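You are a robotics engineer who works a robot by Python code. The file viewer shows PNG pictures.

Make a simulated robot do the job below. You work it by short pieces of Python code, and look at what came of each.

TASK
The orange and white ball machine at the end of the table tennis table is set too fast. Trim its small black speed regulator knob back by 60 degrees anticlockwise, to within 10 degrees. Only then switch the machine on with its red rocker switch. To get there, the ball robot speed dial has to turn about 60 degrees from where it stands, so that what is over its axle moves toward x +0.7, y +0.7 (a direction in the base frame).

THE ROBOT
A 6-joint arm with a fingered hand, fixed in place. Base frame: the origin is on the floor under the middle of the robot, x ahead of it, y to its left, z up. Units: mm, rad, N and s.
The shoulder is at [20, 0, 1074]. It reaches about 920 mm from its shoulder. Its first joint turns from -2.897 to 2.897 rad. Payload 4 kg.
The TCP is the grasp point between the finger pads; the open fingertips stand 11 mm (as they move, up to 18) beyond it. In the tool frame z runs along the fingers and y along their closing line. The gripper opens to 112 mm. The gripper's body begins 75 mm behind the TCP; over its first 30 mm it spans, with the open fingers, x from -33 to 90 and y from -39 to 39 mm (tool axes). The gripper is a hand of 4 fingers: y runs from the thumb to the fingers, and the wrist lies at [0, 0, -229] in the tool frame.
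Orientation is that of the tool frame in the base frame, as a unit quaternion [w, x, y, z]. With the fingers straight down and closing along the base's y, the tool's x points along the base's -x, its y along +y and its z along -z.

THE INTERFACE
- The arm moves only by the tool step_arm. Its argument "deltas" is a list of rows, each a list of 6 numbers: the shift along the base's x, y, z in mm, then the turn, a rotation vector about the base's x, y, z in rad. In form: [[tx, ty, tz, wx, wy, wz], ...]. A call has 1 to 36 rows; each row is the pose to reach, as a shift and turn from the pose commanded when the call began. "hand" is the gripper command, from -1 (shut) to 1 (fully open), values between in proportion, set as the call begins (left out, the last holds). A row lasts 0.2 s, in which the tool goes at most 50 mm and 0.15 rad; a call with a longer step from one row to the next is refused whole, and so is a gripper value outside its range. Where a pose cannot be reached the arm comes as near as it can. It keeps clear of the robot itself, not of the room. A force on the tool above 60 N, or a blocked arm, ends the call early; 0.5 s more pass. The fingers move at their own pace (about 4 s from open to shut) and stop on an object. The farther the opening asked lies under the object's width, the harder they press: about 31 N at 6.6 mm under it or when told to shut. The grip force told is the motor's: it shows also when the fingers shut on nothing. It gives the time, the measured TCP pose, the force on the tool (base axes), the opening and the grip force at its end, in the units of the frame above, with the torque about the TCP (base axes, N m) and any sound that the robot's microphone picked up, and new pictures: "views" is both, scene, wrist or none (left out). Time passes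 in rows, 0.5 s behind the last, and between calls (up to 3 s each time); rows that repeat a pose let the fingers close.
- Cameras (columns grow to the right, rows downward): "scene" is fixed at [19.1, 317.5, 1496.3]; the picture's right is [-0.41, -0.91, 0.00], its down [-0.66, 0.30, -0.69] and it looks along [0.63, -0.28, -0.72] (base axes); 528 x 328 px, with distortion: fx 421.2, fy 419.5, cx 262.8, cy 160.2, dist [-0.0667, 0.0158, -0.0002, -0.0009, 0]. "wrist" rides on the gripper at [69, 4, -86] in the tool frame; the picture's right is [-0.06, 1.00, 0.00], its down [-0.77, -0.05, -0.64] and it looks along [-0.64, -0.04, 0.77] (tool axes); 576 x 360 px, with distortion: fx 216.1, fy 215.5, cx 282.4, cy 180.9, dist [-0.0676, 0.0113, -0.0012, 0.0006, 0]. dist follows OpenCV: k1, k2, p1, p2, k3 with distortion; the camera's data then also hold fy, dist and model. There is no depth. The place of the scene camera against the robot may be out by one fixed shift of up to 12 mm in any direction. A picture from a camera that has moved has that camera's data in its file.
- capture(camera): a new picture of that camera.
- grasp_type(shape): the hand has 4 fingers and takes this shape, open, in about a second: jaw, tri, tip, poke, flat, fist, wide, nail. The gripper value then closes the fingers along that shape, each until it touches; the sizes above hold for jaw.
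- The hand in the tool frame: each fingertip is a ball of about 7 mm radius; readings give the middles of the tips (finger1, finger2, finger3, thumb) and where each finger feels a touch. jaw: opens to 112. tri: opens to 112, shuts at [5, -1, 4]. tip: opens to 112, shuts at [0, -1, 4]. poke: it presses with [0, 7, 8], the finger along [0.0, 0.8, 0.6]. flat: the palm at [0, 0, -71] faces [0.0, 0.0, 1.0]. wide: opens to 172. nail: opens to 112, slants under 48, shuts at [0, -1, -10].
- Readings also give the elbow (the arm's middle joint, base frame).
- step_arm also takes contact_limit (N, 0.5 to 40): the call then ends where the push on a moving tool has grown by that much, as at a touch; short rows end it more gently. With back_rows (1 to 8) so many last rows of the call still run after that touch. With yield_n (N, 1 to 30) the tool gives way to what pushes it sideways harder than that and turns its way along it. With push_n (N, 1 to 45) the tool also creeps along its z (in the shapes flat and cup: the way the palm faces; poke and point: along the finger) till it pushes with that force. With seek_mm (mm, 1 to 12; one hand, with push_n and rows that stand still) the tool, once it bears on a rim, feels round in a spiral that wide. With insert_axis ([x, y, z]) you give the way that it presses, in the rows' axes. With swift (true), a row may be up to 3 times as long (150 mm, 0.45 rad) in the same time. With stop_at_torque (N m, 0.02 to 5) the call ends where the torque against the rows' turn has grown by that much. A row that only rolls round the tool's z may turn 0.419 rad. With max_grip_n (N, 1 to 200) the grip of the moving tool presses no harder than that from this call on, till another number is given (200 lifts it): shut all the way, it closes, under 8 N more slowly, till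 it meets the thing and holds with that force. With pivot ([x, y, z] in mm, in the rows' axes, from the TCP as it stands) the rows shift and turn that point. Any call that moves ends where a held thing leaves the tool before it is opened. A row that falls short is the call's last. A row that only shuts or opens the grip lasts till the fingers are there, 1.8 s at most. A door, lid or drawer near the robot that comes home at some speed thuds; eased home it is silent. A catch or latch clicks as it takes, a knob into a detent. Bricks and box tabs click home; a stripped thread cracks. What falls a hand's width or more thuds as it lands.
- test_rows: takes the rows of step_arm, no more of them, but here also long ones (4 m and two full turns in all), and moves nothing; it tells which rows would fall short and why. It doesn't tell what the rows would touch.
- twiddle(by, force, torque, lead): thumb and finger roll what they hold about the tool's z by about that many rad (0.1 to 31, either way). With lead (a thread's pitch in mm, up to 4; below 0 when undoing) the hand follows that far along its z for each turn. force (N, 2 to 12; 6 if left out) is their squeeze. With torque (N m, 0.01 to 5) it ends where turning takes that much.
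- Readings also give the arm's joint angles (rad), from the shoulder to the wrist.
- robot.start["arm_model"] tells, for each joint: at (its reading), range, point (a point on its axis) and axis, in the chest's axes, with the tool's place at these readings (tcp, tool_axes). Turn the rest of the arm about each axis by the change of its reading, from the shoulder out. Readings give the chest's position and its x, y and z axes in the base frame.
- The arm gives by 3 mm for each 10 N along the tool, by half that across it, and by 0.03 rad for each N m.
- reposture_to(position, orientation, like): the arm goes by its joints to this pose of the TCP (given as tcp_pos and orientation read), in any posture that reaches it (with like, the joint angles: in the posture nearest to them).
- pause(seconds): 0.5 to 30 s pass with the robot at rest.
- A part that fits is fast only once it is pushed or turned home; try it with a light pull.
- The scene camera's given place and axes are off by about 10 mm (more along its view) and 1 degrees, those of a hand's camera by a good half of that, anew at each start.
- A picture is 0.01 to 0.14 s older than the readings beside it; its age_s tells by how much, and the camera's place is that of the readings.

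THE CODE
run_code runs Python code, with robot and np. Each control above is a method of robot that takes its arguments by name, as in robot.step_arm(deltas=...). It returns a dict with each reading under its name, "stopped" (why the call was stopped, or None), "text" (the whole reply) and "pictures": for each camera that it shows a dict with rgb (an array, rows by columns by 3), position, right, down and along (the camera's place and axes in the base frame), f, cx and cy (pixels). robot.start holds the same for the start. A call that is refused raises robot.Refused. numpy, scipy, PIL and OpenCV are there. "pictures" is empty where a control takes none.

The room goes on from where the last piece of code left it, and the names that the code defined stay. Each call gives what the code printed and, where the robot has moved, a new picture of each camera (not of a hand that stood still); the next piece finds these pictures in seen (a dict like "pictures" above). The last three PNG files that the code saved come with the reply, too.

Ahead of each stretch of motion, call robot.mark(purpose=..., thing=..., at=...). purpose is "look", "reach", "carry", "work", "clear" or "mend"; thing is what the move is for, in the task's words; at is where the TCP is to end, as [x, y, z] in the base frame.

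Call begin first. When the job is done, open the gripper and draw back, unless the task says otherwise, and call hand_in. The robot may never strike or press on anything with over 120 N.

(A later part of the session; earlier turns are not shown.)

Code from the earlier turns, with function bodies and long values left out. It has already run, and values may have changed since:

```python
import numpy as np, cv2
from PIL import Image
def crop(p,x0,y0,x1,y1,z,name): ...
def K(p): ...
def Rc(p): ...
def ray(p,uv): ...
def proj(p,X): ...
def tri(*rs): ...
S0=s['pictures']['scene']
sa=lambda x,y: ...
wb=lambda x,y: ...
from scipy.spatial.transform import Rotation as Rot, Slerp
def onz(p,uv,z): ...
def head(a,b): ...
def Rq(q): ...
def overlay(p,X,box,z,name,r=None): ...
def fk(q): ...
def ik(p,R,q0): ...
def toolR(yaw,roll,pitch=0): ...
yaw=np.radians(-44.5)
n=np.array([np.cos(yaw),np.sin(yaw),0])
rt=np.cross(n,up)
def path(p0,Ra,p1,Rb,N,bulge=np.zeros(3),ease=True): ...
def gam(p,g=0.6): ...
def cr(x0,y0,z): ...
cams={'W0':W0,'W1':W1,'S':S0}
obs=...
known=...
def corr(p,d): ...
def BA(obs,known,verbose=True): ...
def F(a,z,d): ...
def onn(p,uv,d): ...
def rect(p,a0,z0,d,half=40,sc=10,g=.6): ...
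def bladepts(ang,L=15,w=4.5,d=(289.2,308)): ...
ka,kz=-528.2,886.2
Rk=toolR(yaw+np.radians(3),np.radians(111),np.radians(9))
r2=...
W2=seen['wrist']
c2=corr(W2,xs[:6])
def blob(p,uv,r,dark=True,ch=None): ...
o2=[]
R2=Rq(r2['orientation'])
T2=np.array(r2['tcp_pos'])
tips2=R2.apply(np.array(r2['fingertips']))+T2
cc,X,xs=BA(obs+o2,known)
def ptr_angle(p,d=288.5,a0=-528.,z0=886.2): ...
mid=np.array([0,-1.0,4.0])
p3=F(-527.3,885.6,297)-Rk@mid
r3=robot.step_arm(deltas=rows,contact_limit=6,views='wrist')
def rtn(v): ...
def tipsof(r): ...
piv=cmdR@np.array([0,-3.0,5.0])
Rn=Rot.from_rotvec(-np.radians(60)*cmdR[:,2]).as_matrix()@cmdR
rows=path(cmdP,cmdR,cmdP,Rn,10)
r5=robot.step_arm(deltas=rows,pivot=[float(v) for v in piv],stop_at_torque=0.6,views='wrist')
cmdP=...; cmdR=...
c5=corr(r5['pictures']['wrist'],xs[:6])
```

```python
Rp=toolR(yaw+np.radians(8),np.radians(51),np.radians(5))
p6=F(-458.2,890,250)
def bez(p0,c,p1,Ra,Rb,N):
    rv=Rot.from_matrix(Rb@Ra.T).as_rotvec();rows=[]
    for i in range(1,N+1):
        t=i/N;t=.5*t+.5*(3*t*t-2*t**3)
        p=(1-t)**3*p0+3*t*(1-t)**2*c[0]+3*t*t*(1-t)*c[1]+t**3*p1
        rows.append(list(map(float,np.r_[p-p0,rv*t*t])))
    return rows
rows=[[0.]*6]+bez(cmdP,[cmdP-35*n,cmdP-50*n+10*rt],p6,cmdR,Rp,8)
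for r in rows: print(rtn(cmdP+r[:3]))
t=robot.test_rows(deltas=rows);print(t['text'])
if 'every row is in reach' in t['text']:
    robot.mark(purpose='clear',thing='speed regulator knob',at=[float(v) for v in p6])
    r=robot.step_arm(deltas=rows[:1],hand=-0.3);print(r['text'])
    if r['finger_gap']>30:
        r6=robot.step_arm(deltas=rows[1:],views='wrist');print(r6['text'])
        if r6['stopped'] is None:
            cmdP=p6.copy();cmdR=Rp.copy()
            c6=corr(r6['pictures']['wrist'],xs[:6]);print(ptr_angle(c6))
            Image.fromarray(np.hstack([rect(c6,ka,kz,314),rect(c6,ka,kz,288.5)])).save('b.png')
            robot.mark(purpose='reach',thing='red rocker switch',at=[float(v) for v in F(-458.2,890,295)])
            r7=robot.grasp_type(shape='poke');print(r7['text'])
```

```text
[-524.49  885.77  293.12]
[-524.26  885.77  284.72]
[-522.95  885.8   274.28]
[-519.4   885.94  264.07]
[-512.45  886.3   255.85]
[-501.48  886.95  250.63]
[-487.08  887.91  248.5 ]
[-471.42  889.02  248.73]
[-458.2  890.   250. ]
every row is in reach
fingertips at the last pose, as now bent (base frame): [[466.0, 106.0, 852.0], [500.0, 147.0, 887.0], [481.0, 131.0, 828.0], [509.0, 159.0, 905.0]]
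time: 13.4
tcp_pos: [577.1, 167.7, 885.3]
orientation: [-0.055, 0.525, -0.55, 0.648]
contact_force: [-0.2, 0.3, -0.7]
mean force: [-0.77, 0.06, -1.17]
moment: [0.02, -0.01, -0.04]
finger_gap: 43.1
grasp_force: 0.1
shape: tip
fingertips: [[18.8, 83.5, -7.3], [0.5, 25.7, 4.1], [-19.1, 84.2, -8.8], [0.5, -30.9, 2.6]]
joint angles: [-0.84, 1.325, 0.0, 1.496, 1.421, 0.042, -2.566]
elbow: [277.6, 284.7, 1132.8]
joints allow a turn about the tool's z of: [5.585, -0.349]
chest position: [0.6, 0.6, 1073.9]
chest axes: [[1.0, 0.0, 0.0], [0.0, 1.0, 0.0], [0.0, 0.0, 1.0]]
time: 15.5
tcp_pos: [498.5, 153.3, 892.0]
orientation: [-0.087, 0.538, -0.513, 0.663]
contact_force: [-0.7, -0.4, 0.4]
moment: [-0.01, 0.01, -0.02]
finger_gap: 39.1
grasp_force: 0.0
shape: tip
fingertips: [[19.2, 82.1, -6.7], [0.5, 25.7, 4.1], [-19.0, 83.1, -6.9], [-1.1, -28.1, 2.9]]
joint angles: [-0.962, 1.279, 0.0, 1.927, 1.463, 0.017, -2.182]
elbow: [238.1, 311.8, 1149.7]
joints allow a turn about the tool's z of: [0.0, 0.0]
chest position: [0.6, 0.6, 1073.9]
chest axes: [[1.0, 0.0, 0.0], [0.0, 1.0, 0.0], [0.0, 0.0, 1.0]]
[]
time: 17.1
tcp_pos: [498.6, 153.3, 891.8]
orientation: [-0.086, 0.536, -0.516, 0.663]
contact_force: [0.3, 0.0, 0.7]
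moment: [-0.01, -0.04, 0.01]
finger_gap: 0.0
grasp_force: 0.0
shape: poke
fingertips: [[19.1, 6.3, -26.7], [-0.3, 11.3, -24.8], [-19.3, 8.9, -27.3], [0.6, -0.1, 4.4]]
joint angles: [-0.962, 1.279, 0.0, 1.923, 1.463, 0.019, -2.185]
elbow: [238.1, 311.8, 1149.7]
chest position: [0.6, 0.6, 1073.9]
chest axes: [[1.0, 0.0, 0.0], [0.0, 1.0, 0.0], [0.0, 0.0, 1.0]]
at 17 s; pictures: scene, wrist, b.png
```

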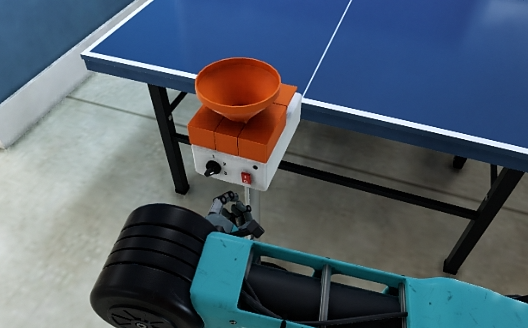

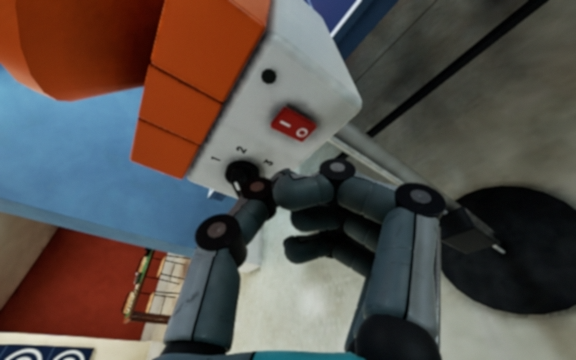

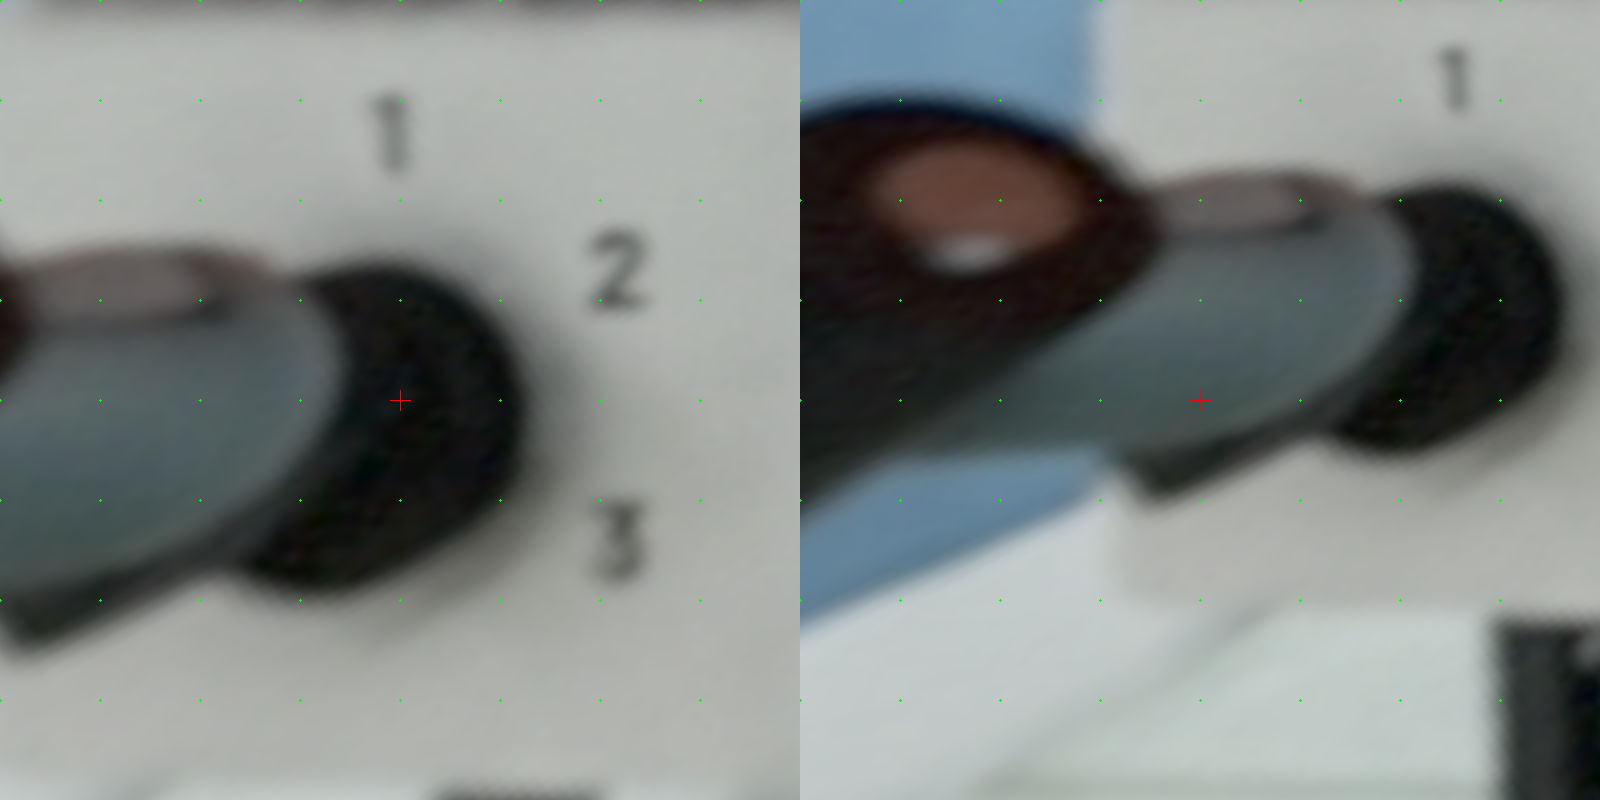

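```python
W7=seen['wrist'];S7=seen['scene'];cams['W7']=W7;cams['W5']=r5['pictures']['wrist']
o7=[]
for cn,lst in(('W7',(('one',7,1,None),('two',7,1,None),('three',7,1,None),('lamp',11,1,None),('I',8,0,1),('O',8,0,1))),('W5',(('one',10,1,None),('two',10,1,None),('three',10,1,None),('I',13,0,1),('O',13,0,1)))):
    c=corr(cams[cn],xs[:6])
    for k,r_,dk,ch in lst:
        u0=proj(c,X[k])[0];u=blob(c,u0,r_,dk,ch);print(cn,k,u0.round(1),u.round(1))
        if np.linalg.norm(u-u0)<4:o7.append((k,cn,tuple(u),.5))
cc,X,xs=BA(obs+o2+o7,known)
def draw(im,ang,a0=ka,z0=kz):
    c=np.array([400+(-527.9-a0)*10,400-(886.3-z0)*10]);u=np.array([np.sin(ang),-np.cos(ang)])
    cv2.line(im,tuple((c+30*u).astype(int)),tuple((c+145*u).astype(int)),(255,255,0),1);return im
S7c=corr(S7,xs[6:12])
Image.fromarray(np.hstack([draw(rect(cc['W7'],ka,kz,288.5),np.radians(49)),draw(rect(S7c,ka,kz,288.5),np.radians(49))])).save('a.png')
overlay(gam(cc['W7']),tipsof(r7),(190,90,450,280),5,'b.png',7)
crop(gam(S7),180,140,280,245,9,'c.png')
```

```text
W7 one [214.8 156.8] [215.  158.3]
W7 two [240.8 147.7] [240.9 149.3]
W7 three [267.7 160. ] [265.8 163. ]
W7 lamp [267.8  73.1] [268.5  76. ]
W7 I [284.  120.2] [284.7 123.4]
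W7 O [300.8 129. ] [301.8 132.4]
W5 one [231.2 143.3] [230.4 145.2]
W5 two [276.8 124.1] [275.6 125.5]
W5 three [315.6 144.9] [314.4 146.1]
W5 I [369.   60.6] [369.2  62.9]
W5 O [388.5  81.1] [389.5  83.4]
wrist [ 5.120e-01 -4.485e+00 -2.956e+00  3.000e-03 -4.000e-03  8.000e-03] scene [ 7.381e+00 -4.574e+00  3.520e+00  1.100e-02  0.000e+00  3.000e-03] rms 0.77
I [538.8 113.3 887.7] rt/up/n [-458.5  887.7  304.8] [0.7 0.5 0.5]
O [540.1 112.4 872.4] rt/up/n [-458.7  872.4  306.5] [0.7 0.5 0.5]
lamp [531.8  94.5 913.1] rt/up/n [-440.1  913.1  313.1] [0.7 0.5 0.5]
oct [519.2  77.6 976.5] rt/up/n [-419.3  976.5  315.9] [0.9 0.9 1. ]
oll [629.  188.5 929. ] rt/up/n [-575.3  929.   316.5] [1.6 0.9 1. ]
one [593.4 156.5 912.7] rt/up/n [-527.5  912.7  313.5] [0.8 0.4 0.4]
ptr [569.7 168.6 882.6] rt/up/n [-519.5  882.6  288.1] [1.2 0.6 0.4]
s1l [558.5 117.7 930.1] rt/up/n [-475.5  930.1  315.9] [0.9 0.8 0.7]
s1t [557.9 117.2 977.4] rt/up/n [-474.6  977.4  315.7] [0.8 0.7 0.8]
s2l [591.8 150.8 930.2] rt/up/n [-522.4  930.2  316.4] [1.1 0.8 0.8]
s2t [590.9 150.1 977.7] rt/up/n [-521.2  977.7  316.2] [0.9 0.8 0.8]
three [577.7 140.3 872.6] rt/up/n [-505.   872.6  313.7] [0.8 0.4 0.4]
two [577.7 140.5 898.8] rt/up/n [-505.1  898.8  313.5] [0.7 0.4 0.4]
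known res [ 0.   0.6 -1.4  0.3 -1.4 -0.3 -0.7  0.7 -0.4 -0.6  0.   0.2  0.9 -0.1
  1.2  0.2 -0.8 -0.5 -1.3  1.5]
at 17 s; pictures: a.png, b.png, c.png
```

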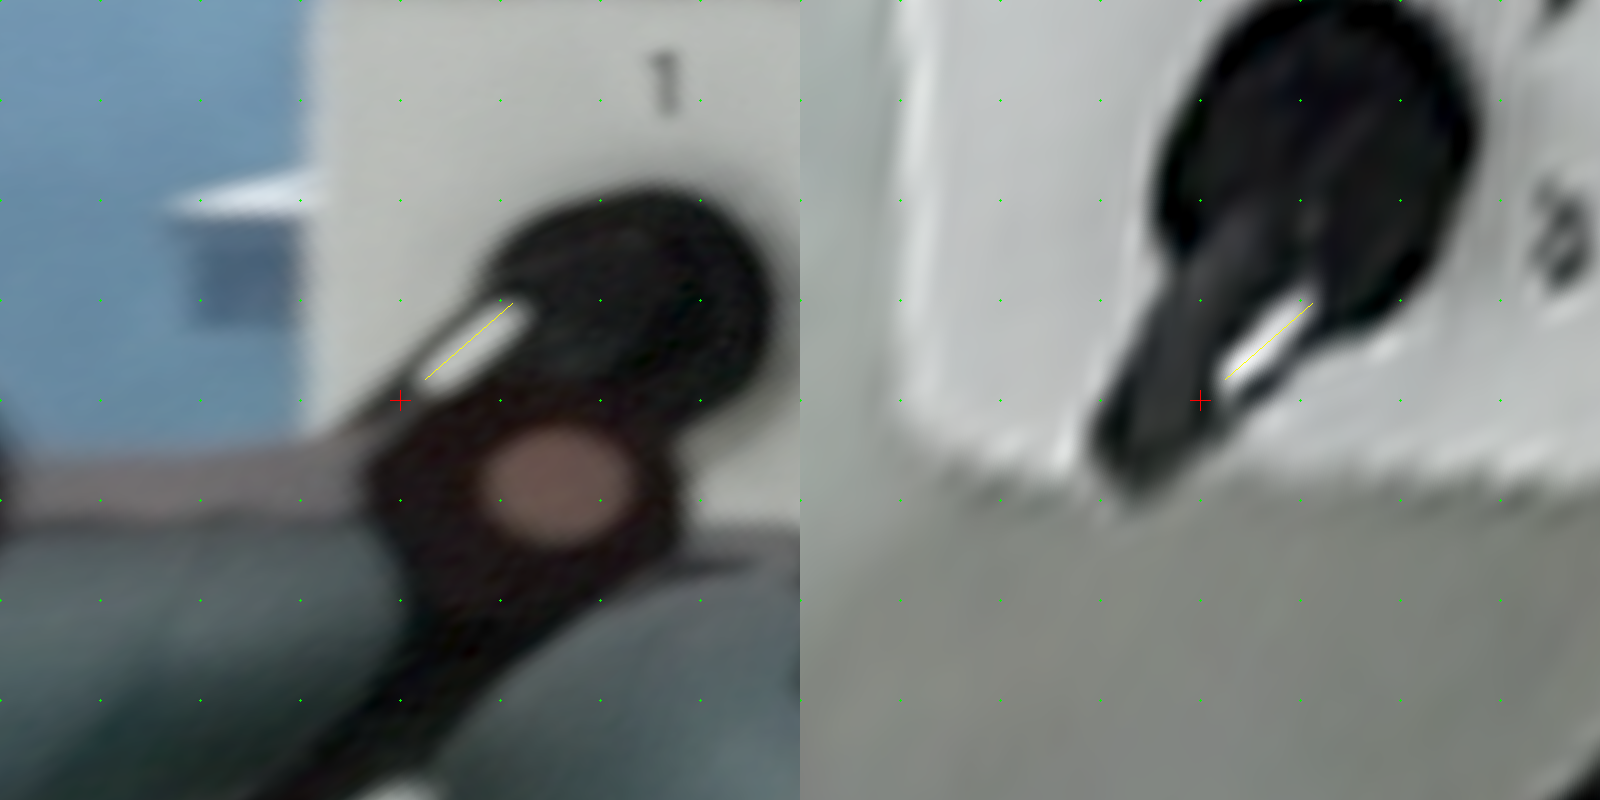

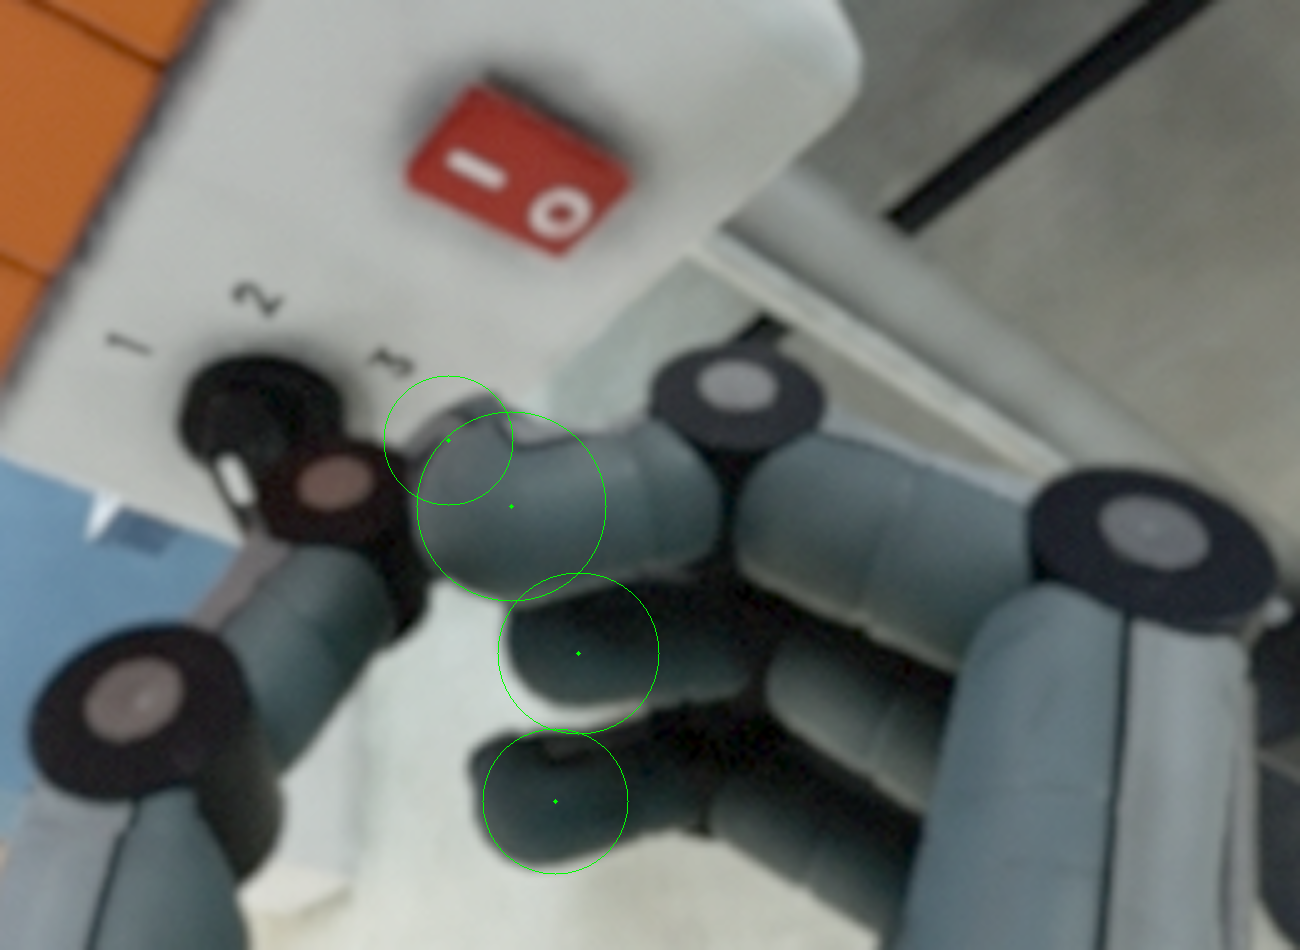

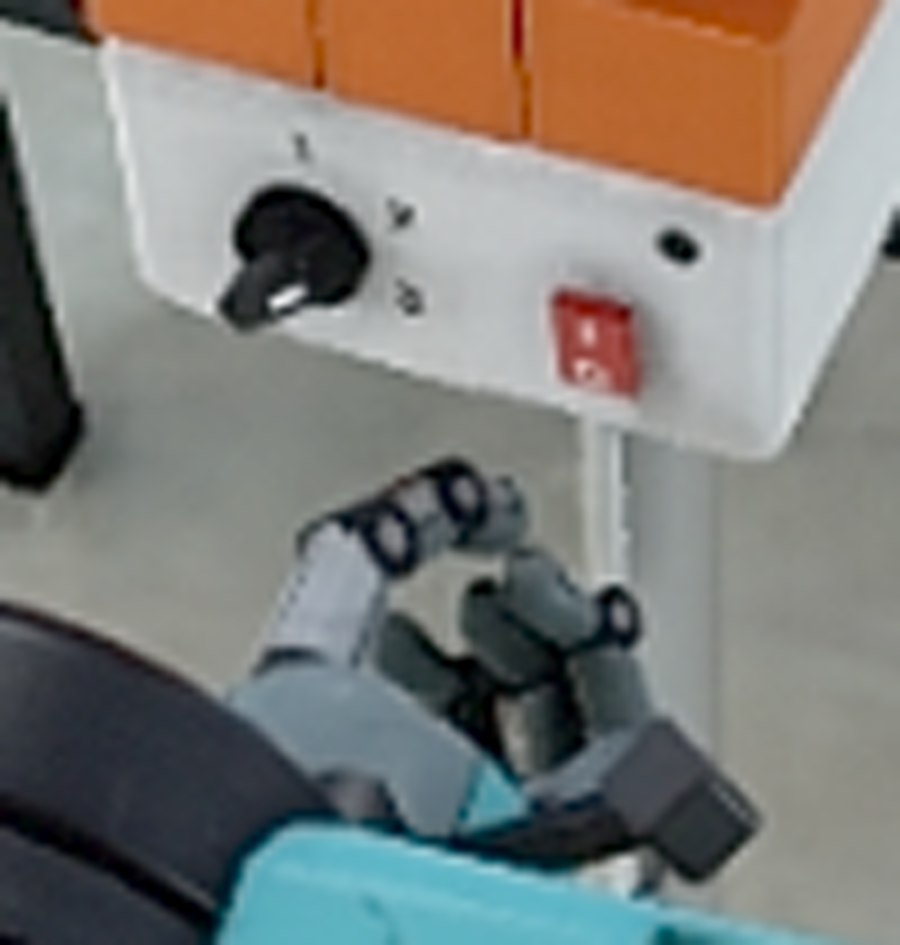

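```python
Rq2=toolR(yaw+np.radians(10),np.radians(51),np.radians(6))
nail=np.array([0.3,1.0,14.0])
p8=F(-458.5,889.3,298)-Rq2@nail
rows=path(cmdP,cmdR,p8,Rq2,5)
t=robot.test_rows(deltas=rows+[list(np.array(rows[-1])+np.r_[14*n,0,0,0])]);print(t['text'])
if 'every row is in reach' in t['text']:
    robot.mark(purpose='reach',thing='red rocker switch',at=[float(v) for v in p8])
    r8=robot.step_arm(deltas=rows);print(r8['text'])
    cmdP=p8.copy();cmdR=Rq2.copy()
    at=Rq(r8['orientation']).apply(nail)+r8['tcp_pos'];print(rtn(at))
    if r8['stopped'] is None and abs(at@rt+458.5)<3 and abs(at[2]-889.3)<3:
        robot.mark(purpose='work',thing='red rocker switch',at=[float(v) for v in p8+11*n])
        rows=[list(map(float,np.r_[d*n,0,0,0])) for d in (2,4,5.5,7,8,9,10,11,12,13,14)]
        r9=robot.step_arm(deltas=rows,contact_limit=7,views='both');print(r9['text'])
        print(rtn(Rq(r9['orientation']).apply(nail)+r9['tcp_pos']),rtn(r9['contact_force']))
        crop(gam(r9['pictures']['wrist'],.8),160,50,400,240,5,'a.png')
```

```text
every row is in reach
fingertips at the last pose, as now bent (base frame): [[501.0, 115.0, 902.0], [508.0, 125.0, 887.0], [515.0, 141.0, 877.0], [536.0, 114.0, 892.0]]
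time: 18.4
tcp_pos: [521.9, 127.0, 893.0]
orientation: [-0.094, 0.546, -0.509, 0.659]
contact_force: [0.2, 0.5, 0.2]
moment: [0.0, -0.02, 0.01]
finger_gap: 0.0
grasp_force: 0.0
shape: poke
fingertips: [[18.7, 9.3, -27.4], [0.1, 8.5, -27.4], [-19.1, 8.4, -27.9], [-0.9, -0.2, 3.3]]
joint angles: [-0.874, 1.274, 0.0, 1.948, 1.464, -0.096, -2.18]
elbow: [262.2, 293.0, 1151.7]
joints allow a turn about the tool's z of: [0.0, 0.0]
chest position: [0.6, 0.6, 1073.9]
chest axes: [[1.0, 0.0, 0.0], [0.0, 1.0, 0.0], [0.0, 0.0, 1.0]]
[-457.85  890.82  297.02]
time: 21.1
tcp_pos: [532.6, 118.8, 893.4]
orientation: [-0.094, 0.549, -0.509, 0.656]
contact_force: [-4.0, 5.5, 0.6]
moment: [0.01, 0.0, 0.01]
finger_gap: 0.0
grasp_force: 0.0
shape: poke
fingertips: [[18.7, 9.3, -27.4], [0.1, 8.5, -27.4], [-19.1, 8.4, -27.9], [-0.6, 1.5, 2.2]]
touch: [-, -, -, [5.8, 3.8, 11.1]]
joint angles: [-0.843, 1.264, 0.0, 1.948, 1.456, -0.129, -2.197]
elbow: [275.2, 283.3, 1155.5]
joints allow a turn about the tool's z of: [0.0, 0.0]
chest position: [0.5, 0.7, 1073.9]
chest axes: [[1.0, 0.0, 0.0001], [0.0, 1.0, -0.0001], [-0.0001, 0.0001, 1.0]]
heard: click
[-459.55  891.12  310.38] [-1.12  0.6  -6.71]
at 21 s; pictures: scene, wrist, a.png
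```

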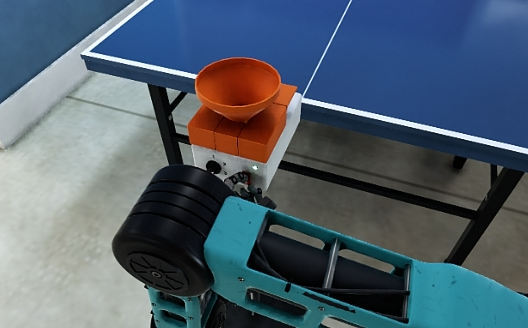

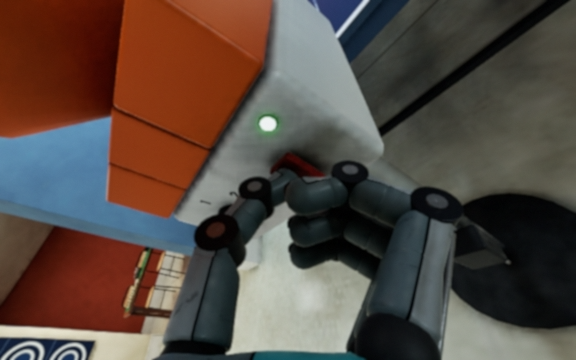

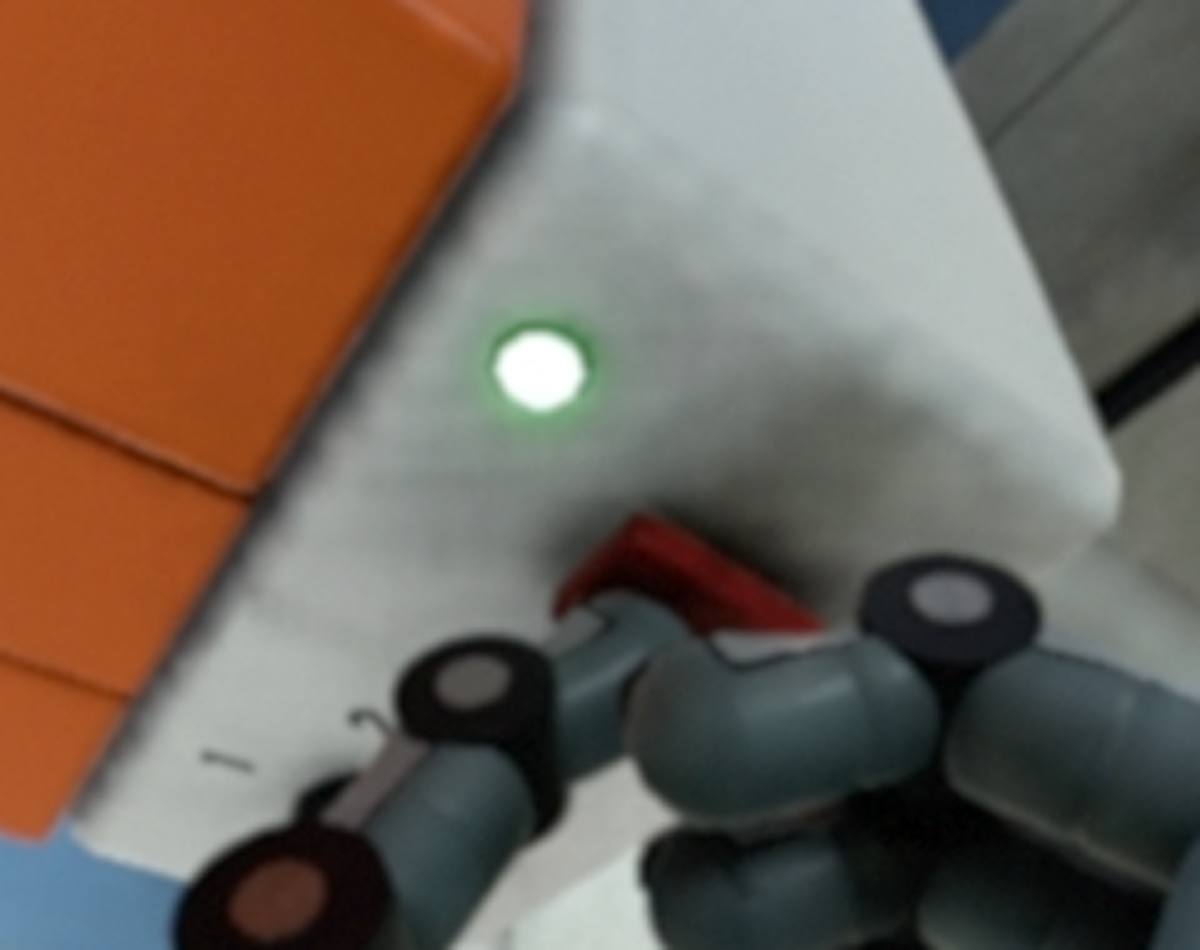

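```python
cmdP=cmdP+14*n
Re=toolR(yaw+np.radians(13),np.radians(51),np.radians(12))
pe=cmdP-125*cmdR[:,2]-15*rt
rows=path(cmdP,cmdR,pe,Re,7)
print([rtn(cmdP+r[:3]) for r in rows])
t=robot.test_rows(deltas=rows);print(t['text'])
if 'every row is in reach' in t['text']:
    robot.mark(purpose='clear',thing='red rocker switch',at=[float(v) for v in pe])
    r10=robot.step_arm(deltas=rows,views='both');print(r10['text'])
    if r10['stopped'] is None:
        r11=robot.grasp_type(shape='jaw');print(r11['text'])
        We=corr(robot.capture(camera='wrist')['pictures']['wrist'],xs[:6]);Se=corr(robot.capture(camera='scene')['pictures']['scene'],xs[6:12])
        print('start',ptr_angle(cc['W1']),ptr_angle(cc['W2']),'now',ptr_angle(We))
        Image.fromarray(np.hstack([draw(rect(We,ka,kz,288.3),np.radians(49)),rect(We,-480,890,310,half=80,sc=5)])).save('a.png')
        Image.fromarray(cv2.resize(np.hstack([S0['rgb'][45:328,170:330],Se['rgb'][45:328,170:330]]),None,fx=4,fy=4,interpolation=cv2.INTER_CUBIC)).save('b.png')
```

```text
[array([-456.29,  892.64,  286.06]), array([-455.35,  894.51,  268.57]), array([-454.23,  896.72,  247.87]), array([-453.06,  899.04,  226.1 ]), array([-451.95,  901.25,  205.4 ]), array([-451.01,  903.12,  187.91]), array([-450.36,  904.41,  175.77])]
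every row is in reach
fingertips at the last pose, as now bent (base frame): [[408.0, 194.0, 916.0], [413.0, 207.0, 904.0], [419.0, 222.0, 893.0], [443.0, 196.0, 904.0]]
time: 25.3
tcp_pos: [440.3, 198.8, 904.7]
orientation: [-0.108, 0.583, -0.514, 0.62]
contact_force: [-0.6, -0.4, 0.1]
moment: [0.0, 0.01, 0.01]
finger_gap: 0.0
grasp_force: 0.1
shape: poke
fingertips: [[18.7, 9.3, -27.4], [0.1, 8.5, -27.4], [-19.1, 8.4, -27.9], [-0.2, 0.0, 3.6]]
joint angles: [-1.136, 1.159, 0.0, 2.086, 1.349, 0.093, -2.122]
elbow: [175.2, 334.3, 1195.3]
joints allow a turn about the tool's z of: [5.061, -0.873]
chest position: [0.6, 0.6, 1073.9]
chest axes: [[1.0, 0.0, 0.0], [0.0, 1.0, 0.0], [0.0, 0.0, 1.0]]
time: 26.4
tcp_pos: [440.5, 198.4, 904.6]
orientation: [-0.106, 0.583, -0.513, 0.621]
contact_force: [-0.3, 0.2, -0.4]
moment: [0.0, -0.01, -0.01]
finger_gap: 110.5
grasp_force: 0.2
shape: jaw
fingertips: [[18.3, 59.3, 4.8], [-0.3, 59.1, 5.6], [-19.2, 58.9, 4.9], [0.0, -61.4, 4.2]]
joint angles: [-1.136, 1.161, 0.0, 2.086, 1.353, 0.091, -2.124]
elbow: [179.0, 336.3, 1195.3]
chest position: [0.6, 0.6, 1073.9]
chest axes: [[1.0, 0.0, 0.0], [0.0, 1.0, 0.0], [0.0, 0.0, 1.0]]
start [(np.float64(110.1), array([ 8.4, -3.5]), np.float64(112.6), np.int32(3111))] [(np.float64(109.8), array([ 8.1, -3.8]), np.float64(114.8), np.int32(2818))] now [(np.float64(50.0), array([7.5, 7. ]), np.float64(46.9), np.int32(4341))]
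at 27 s; pictures: scene, wrist, a.png, b.png
```

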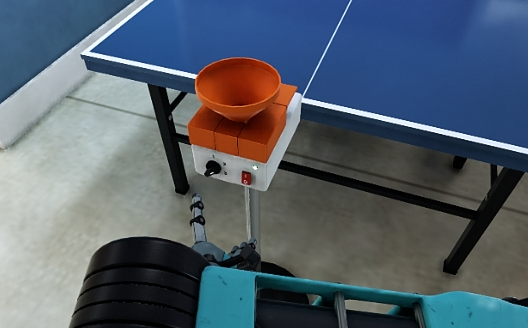

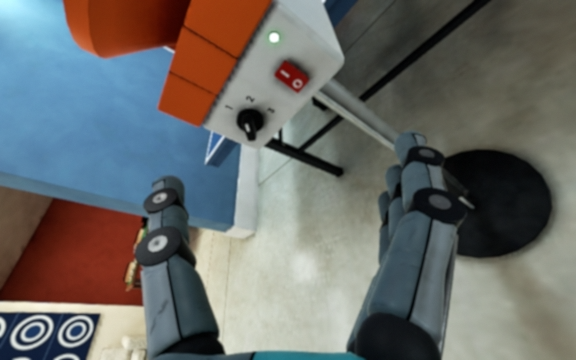

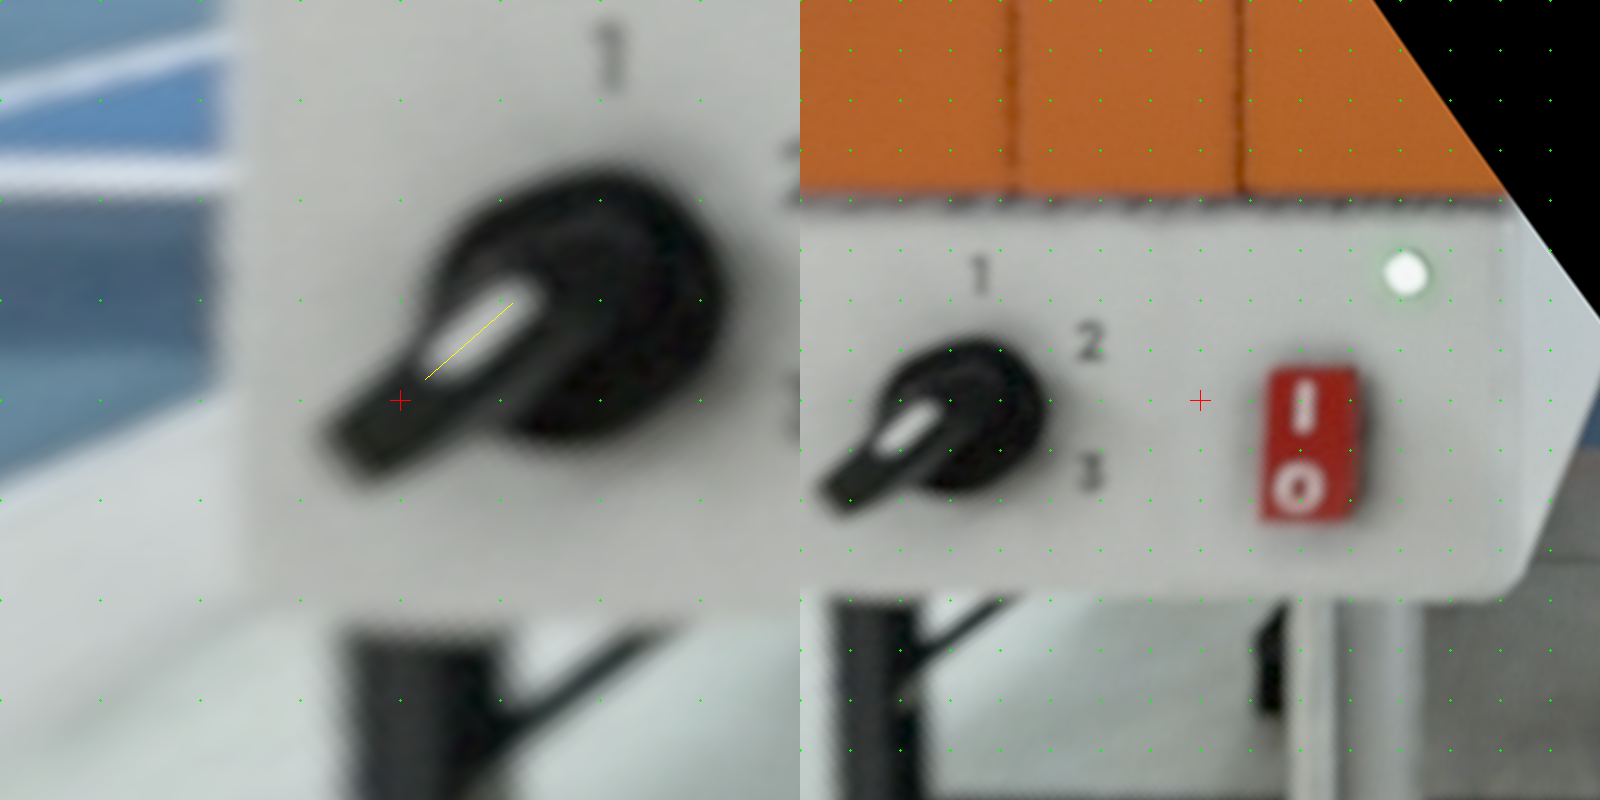

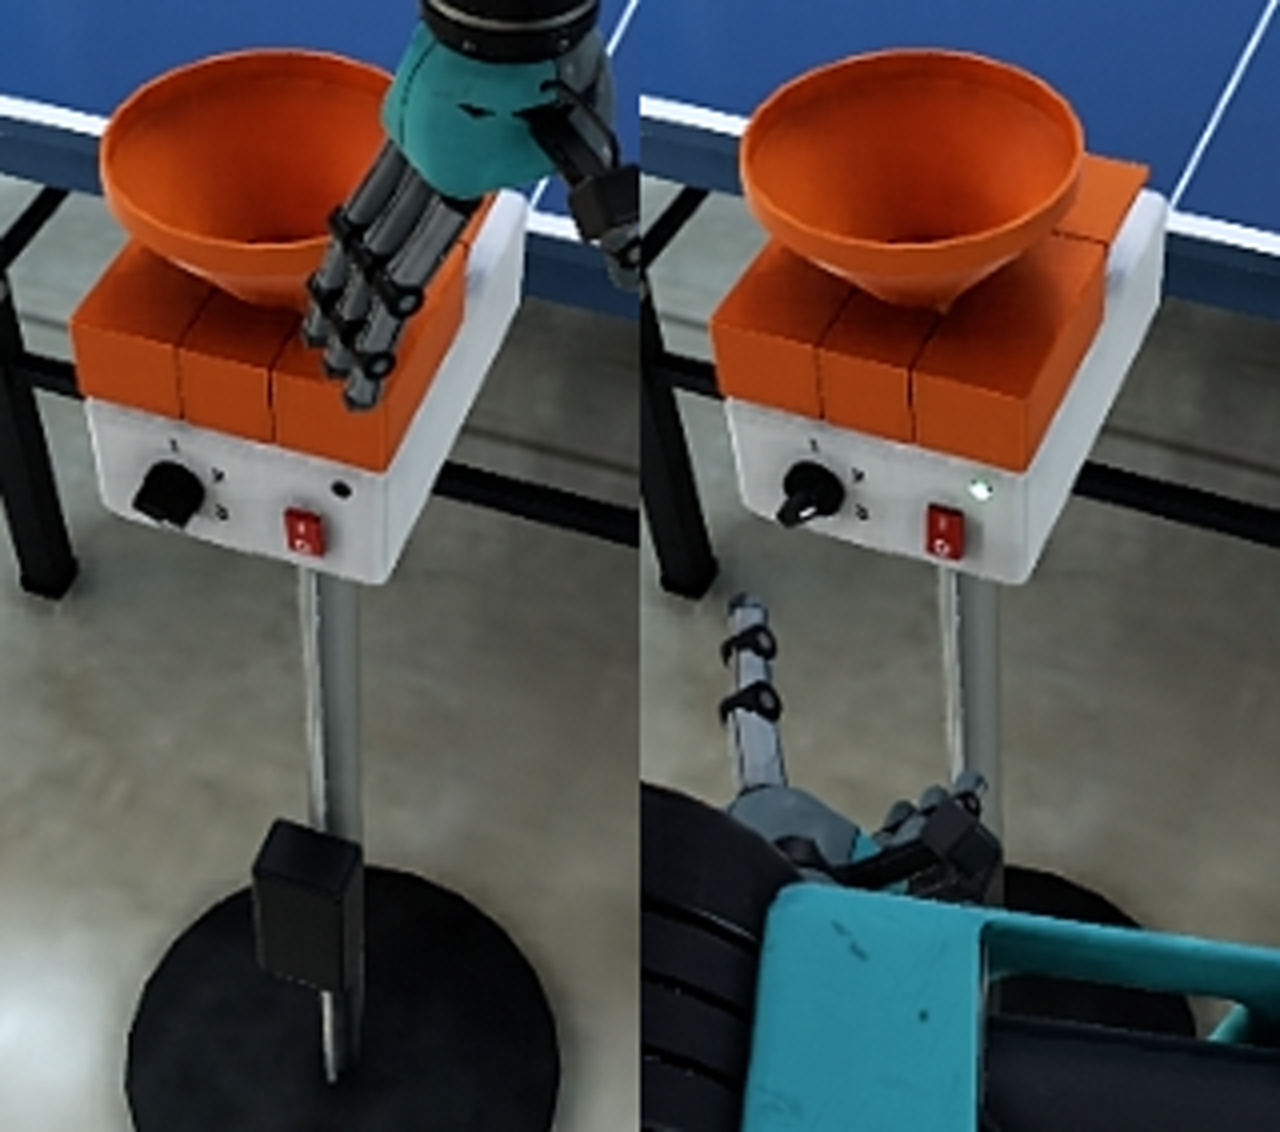

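Request:
hand_in()

```text
Handed in.
```

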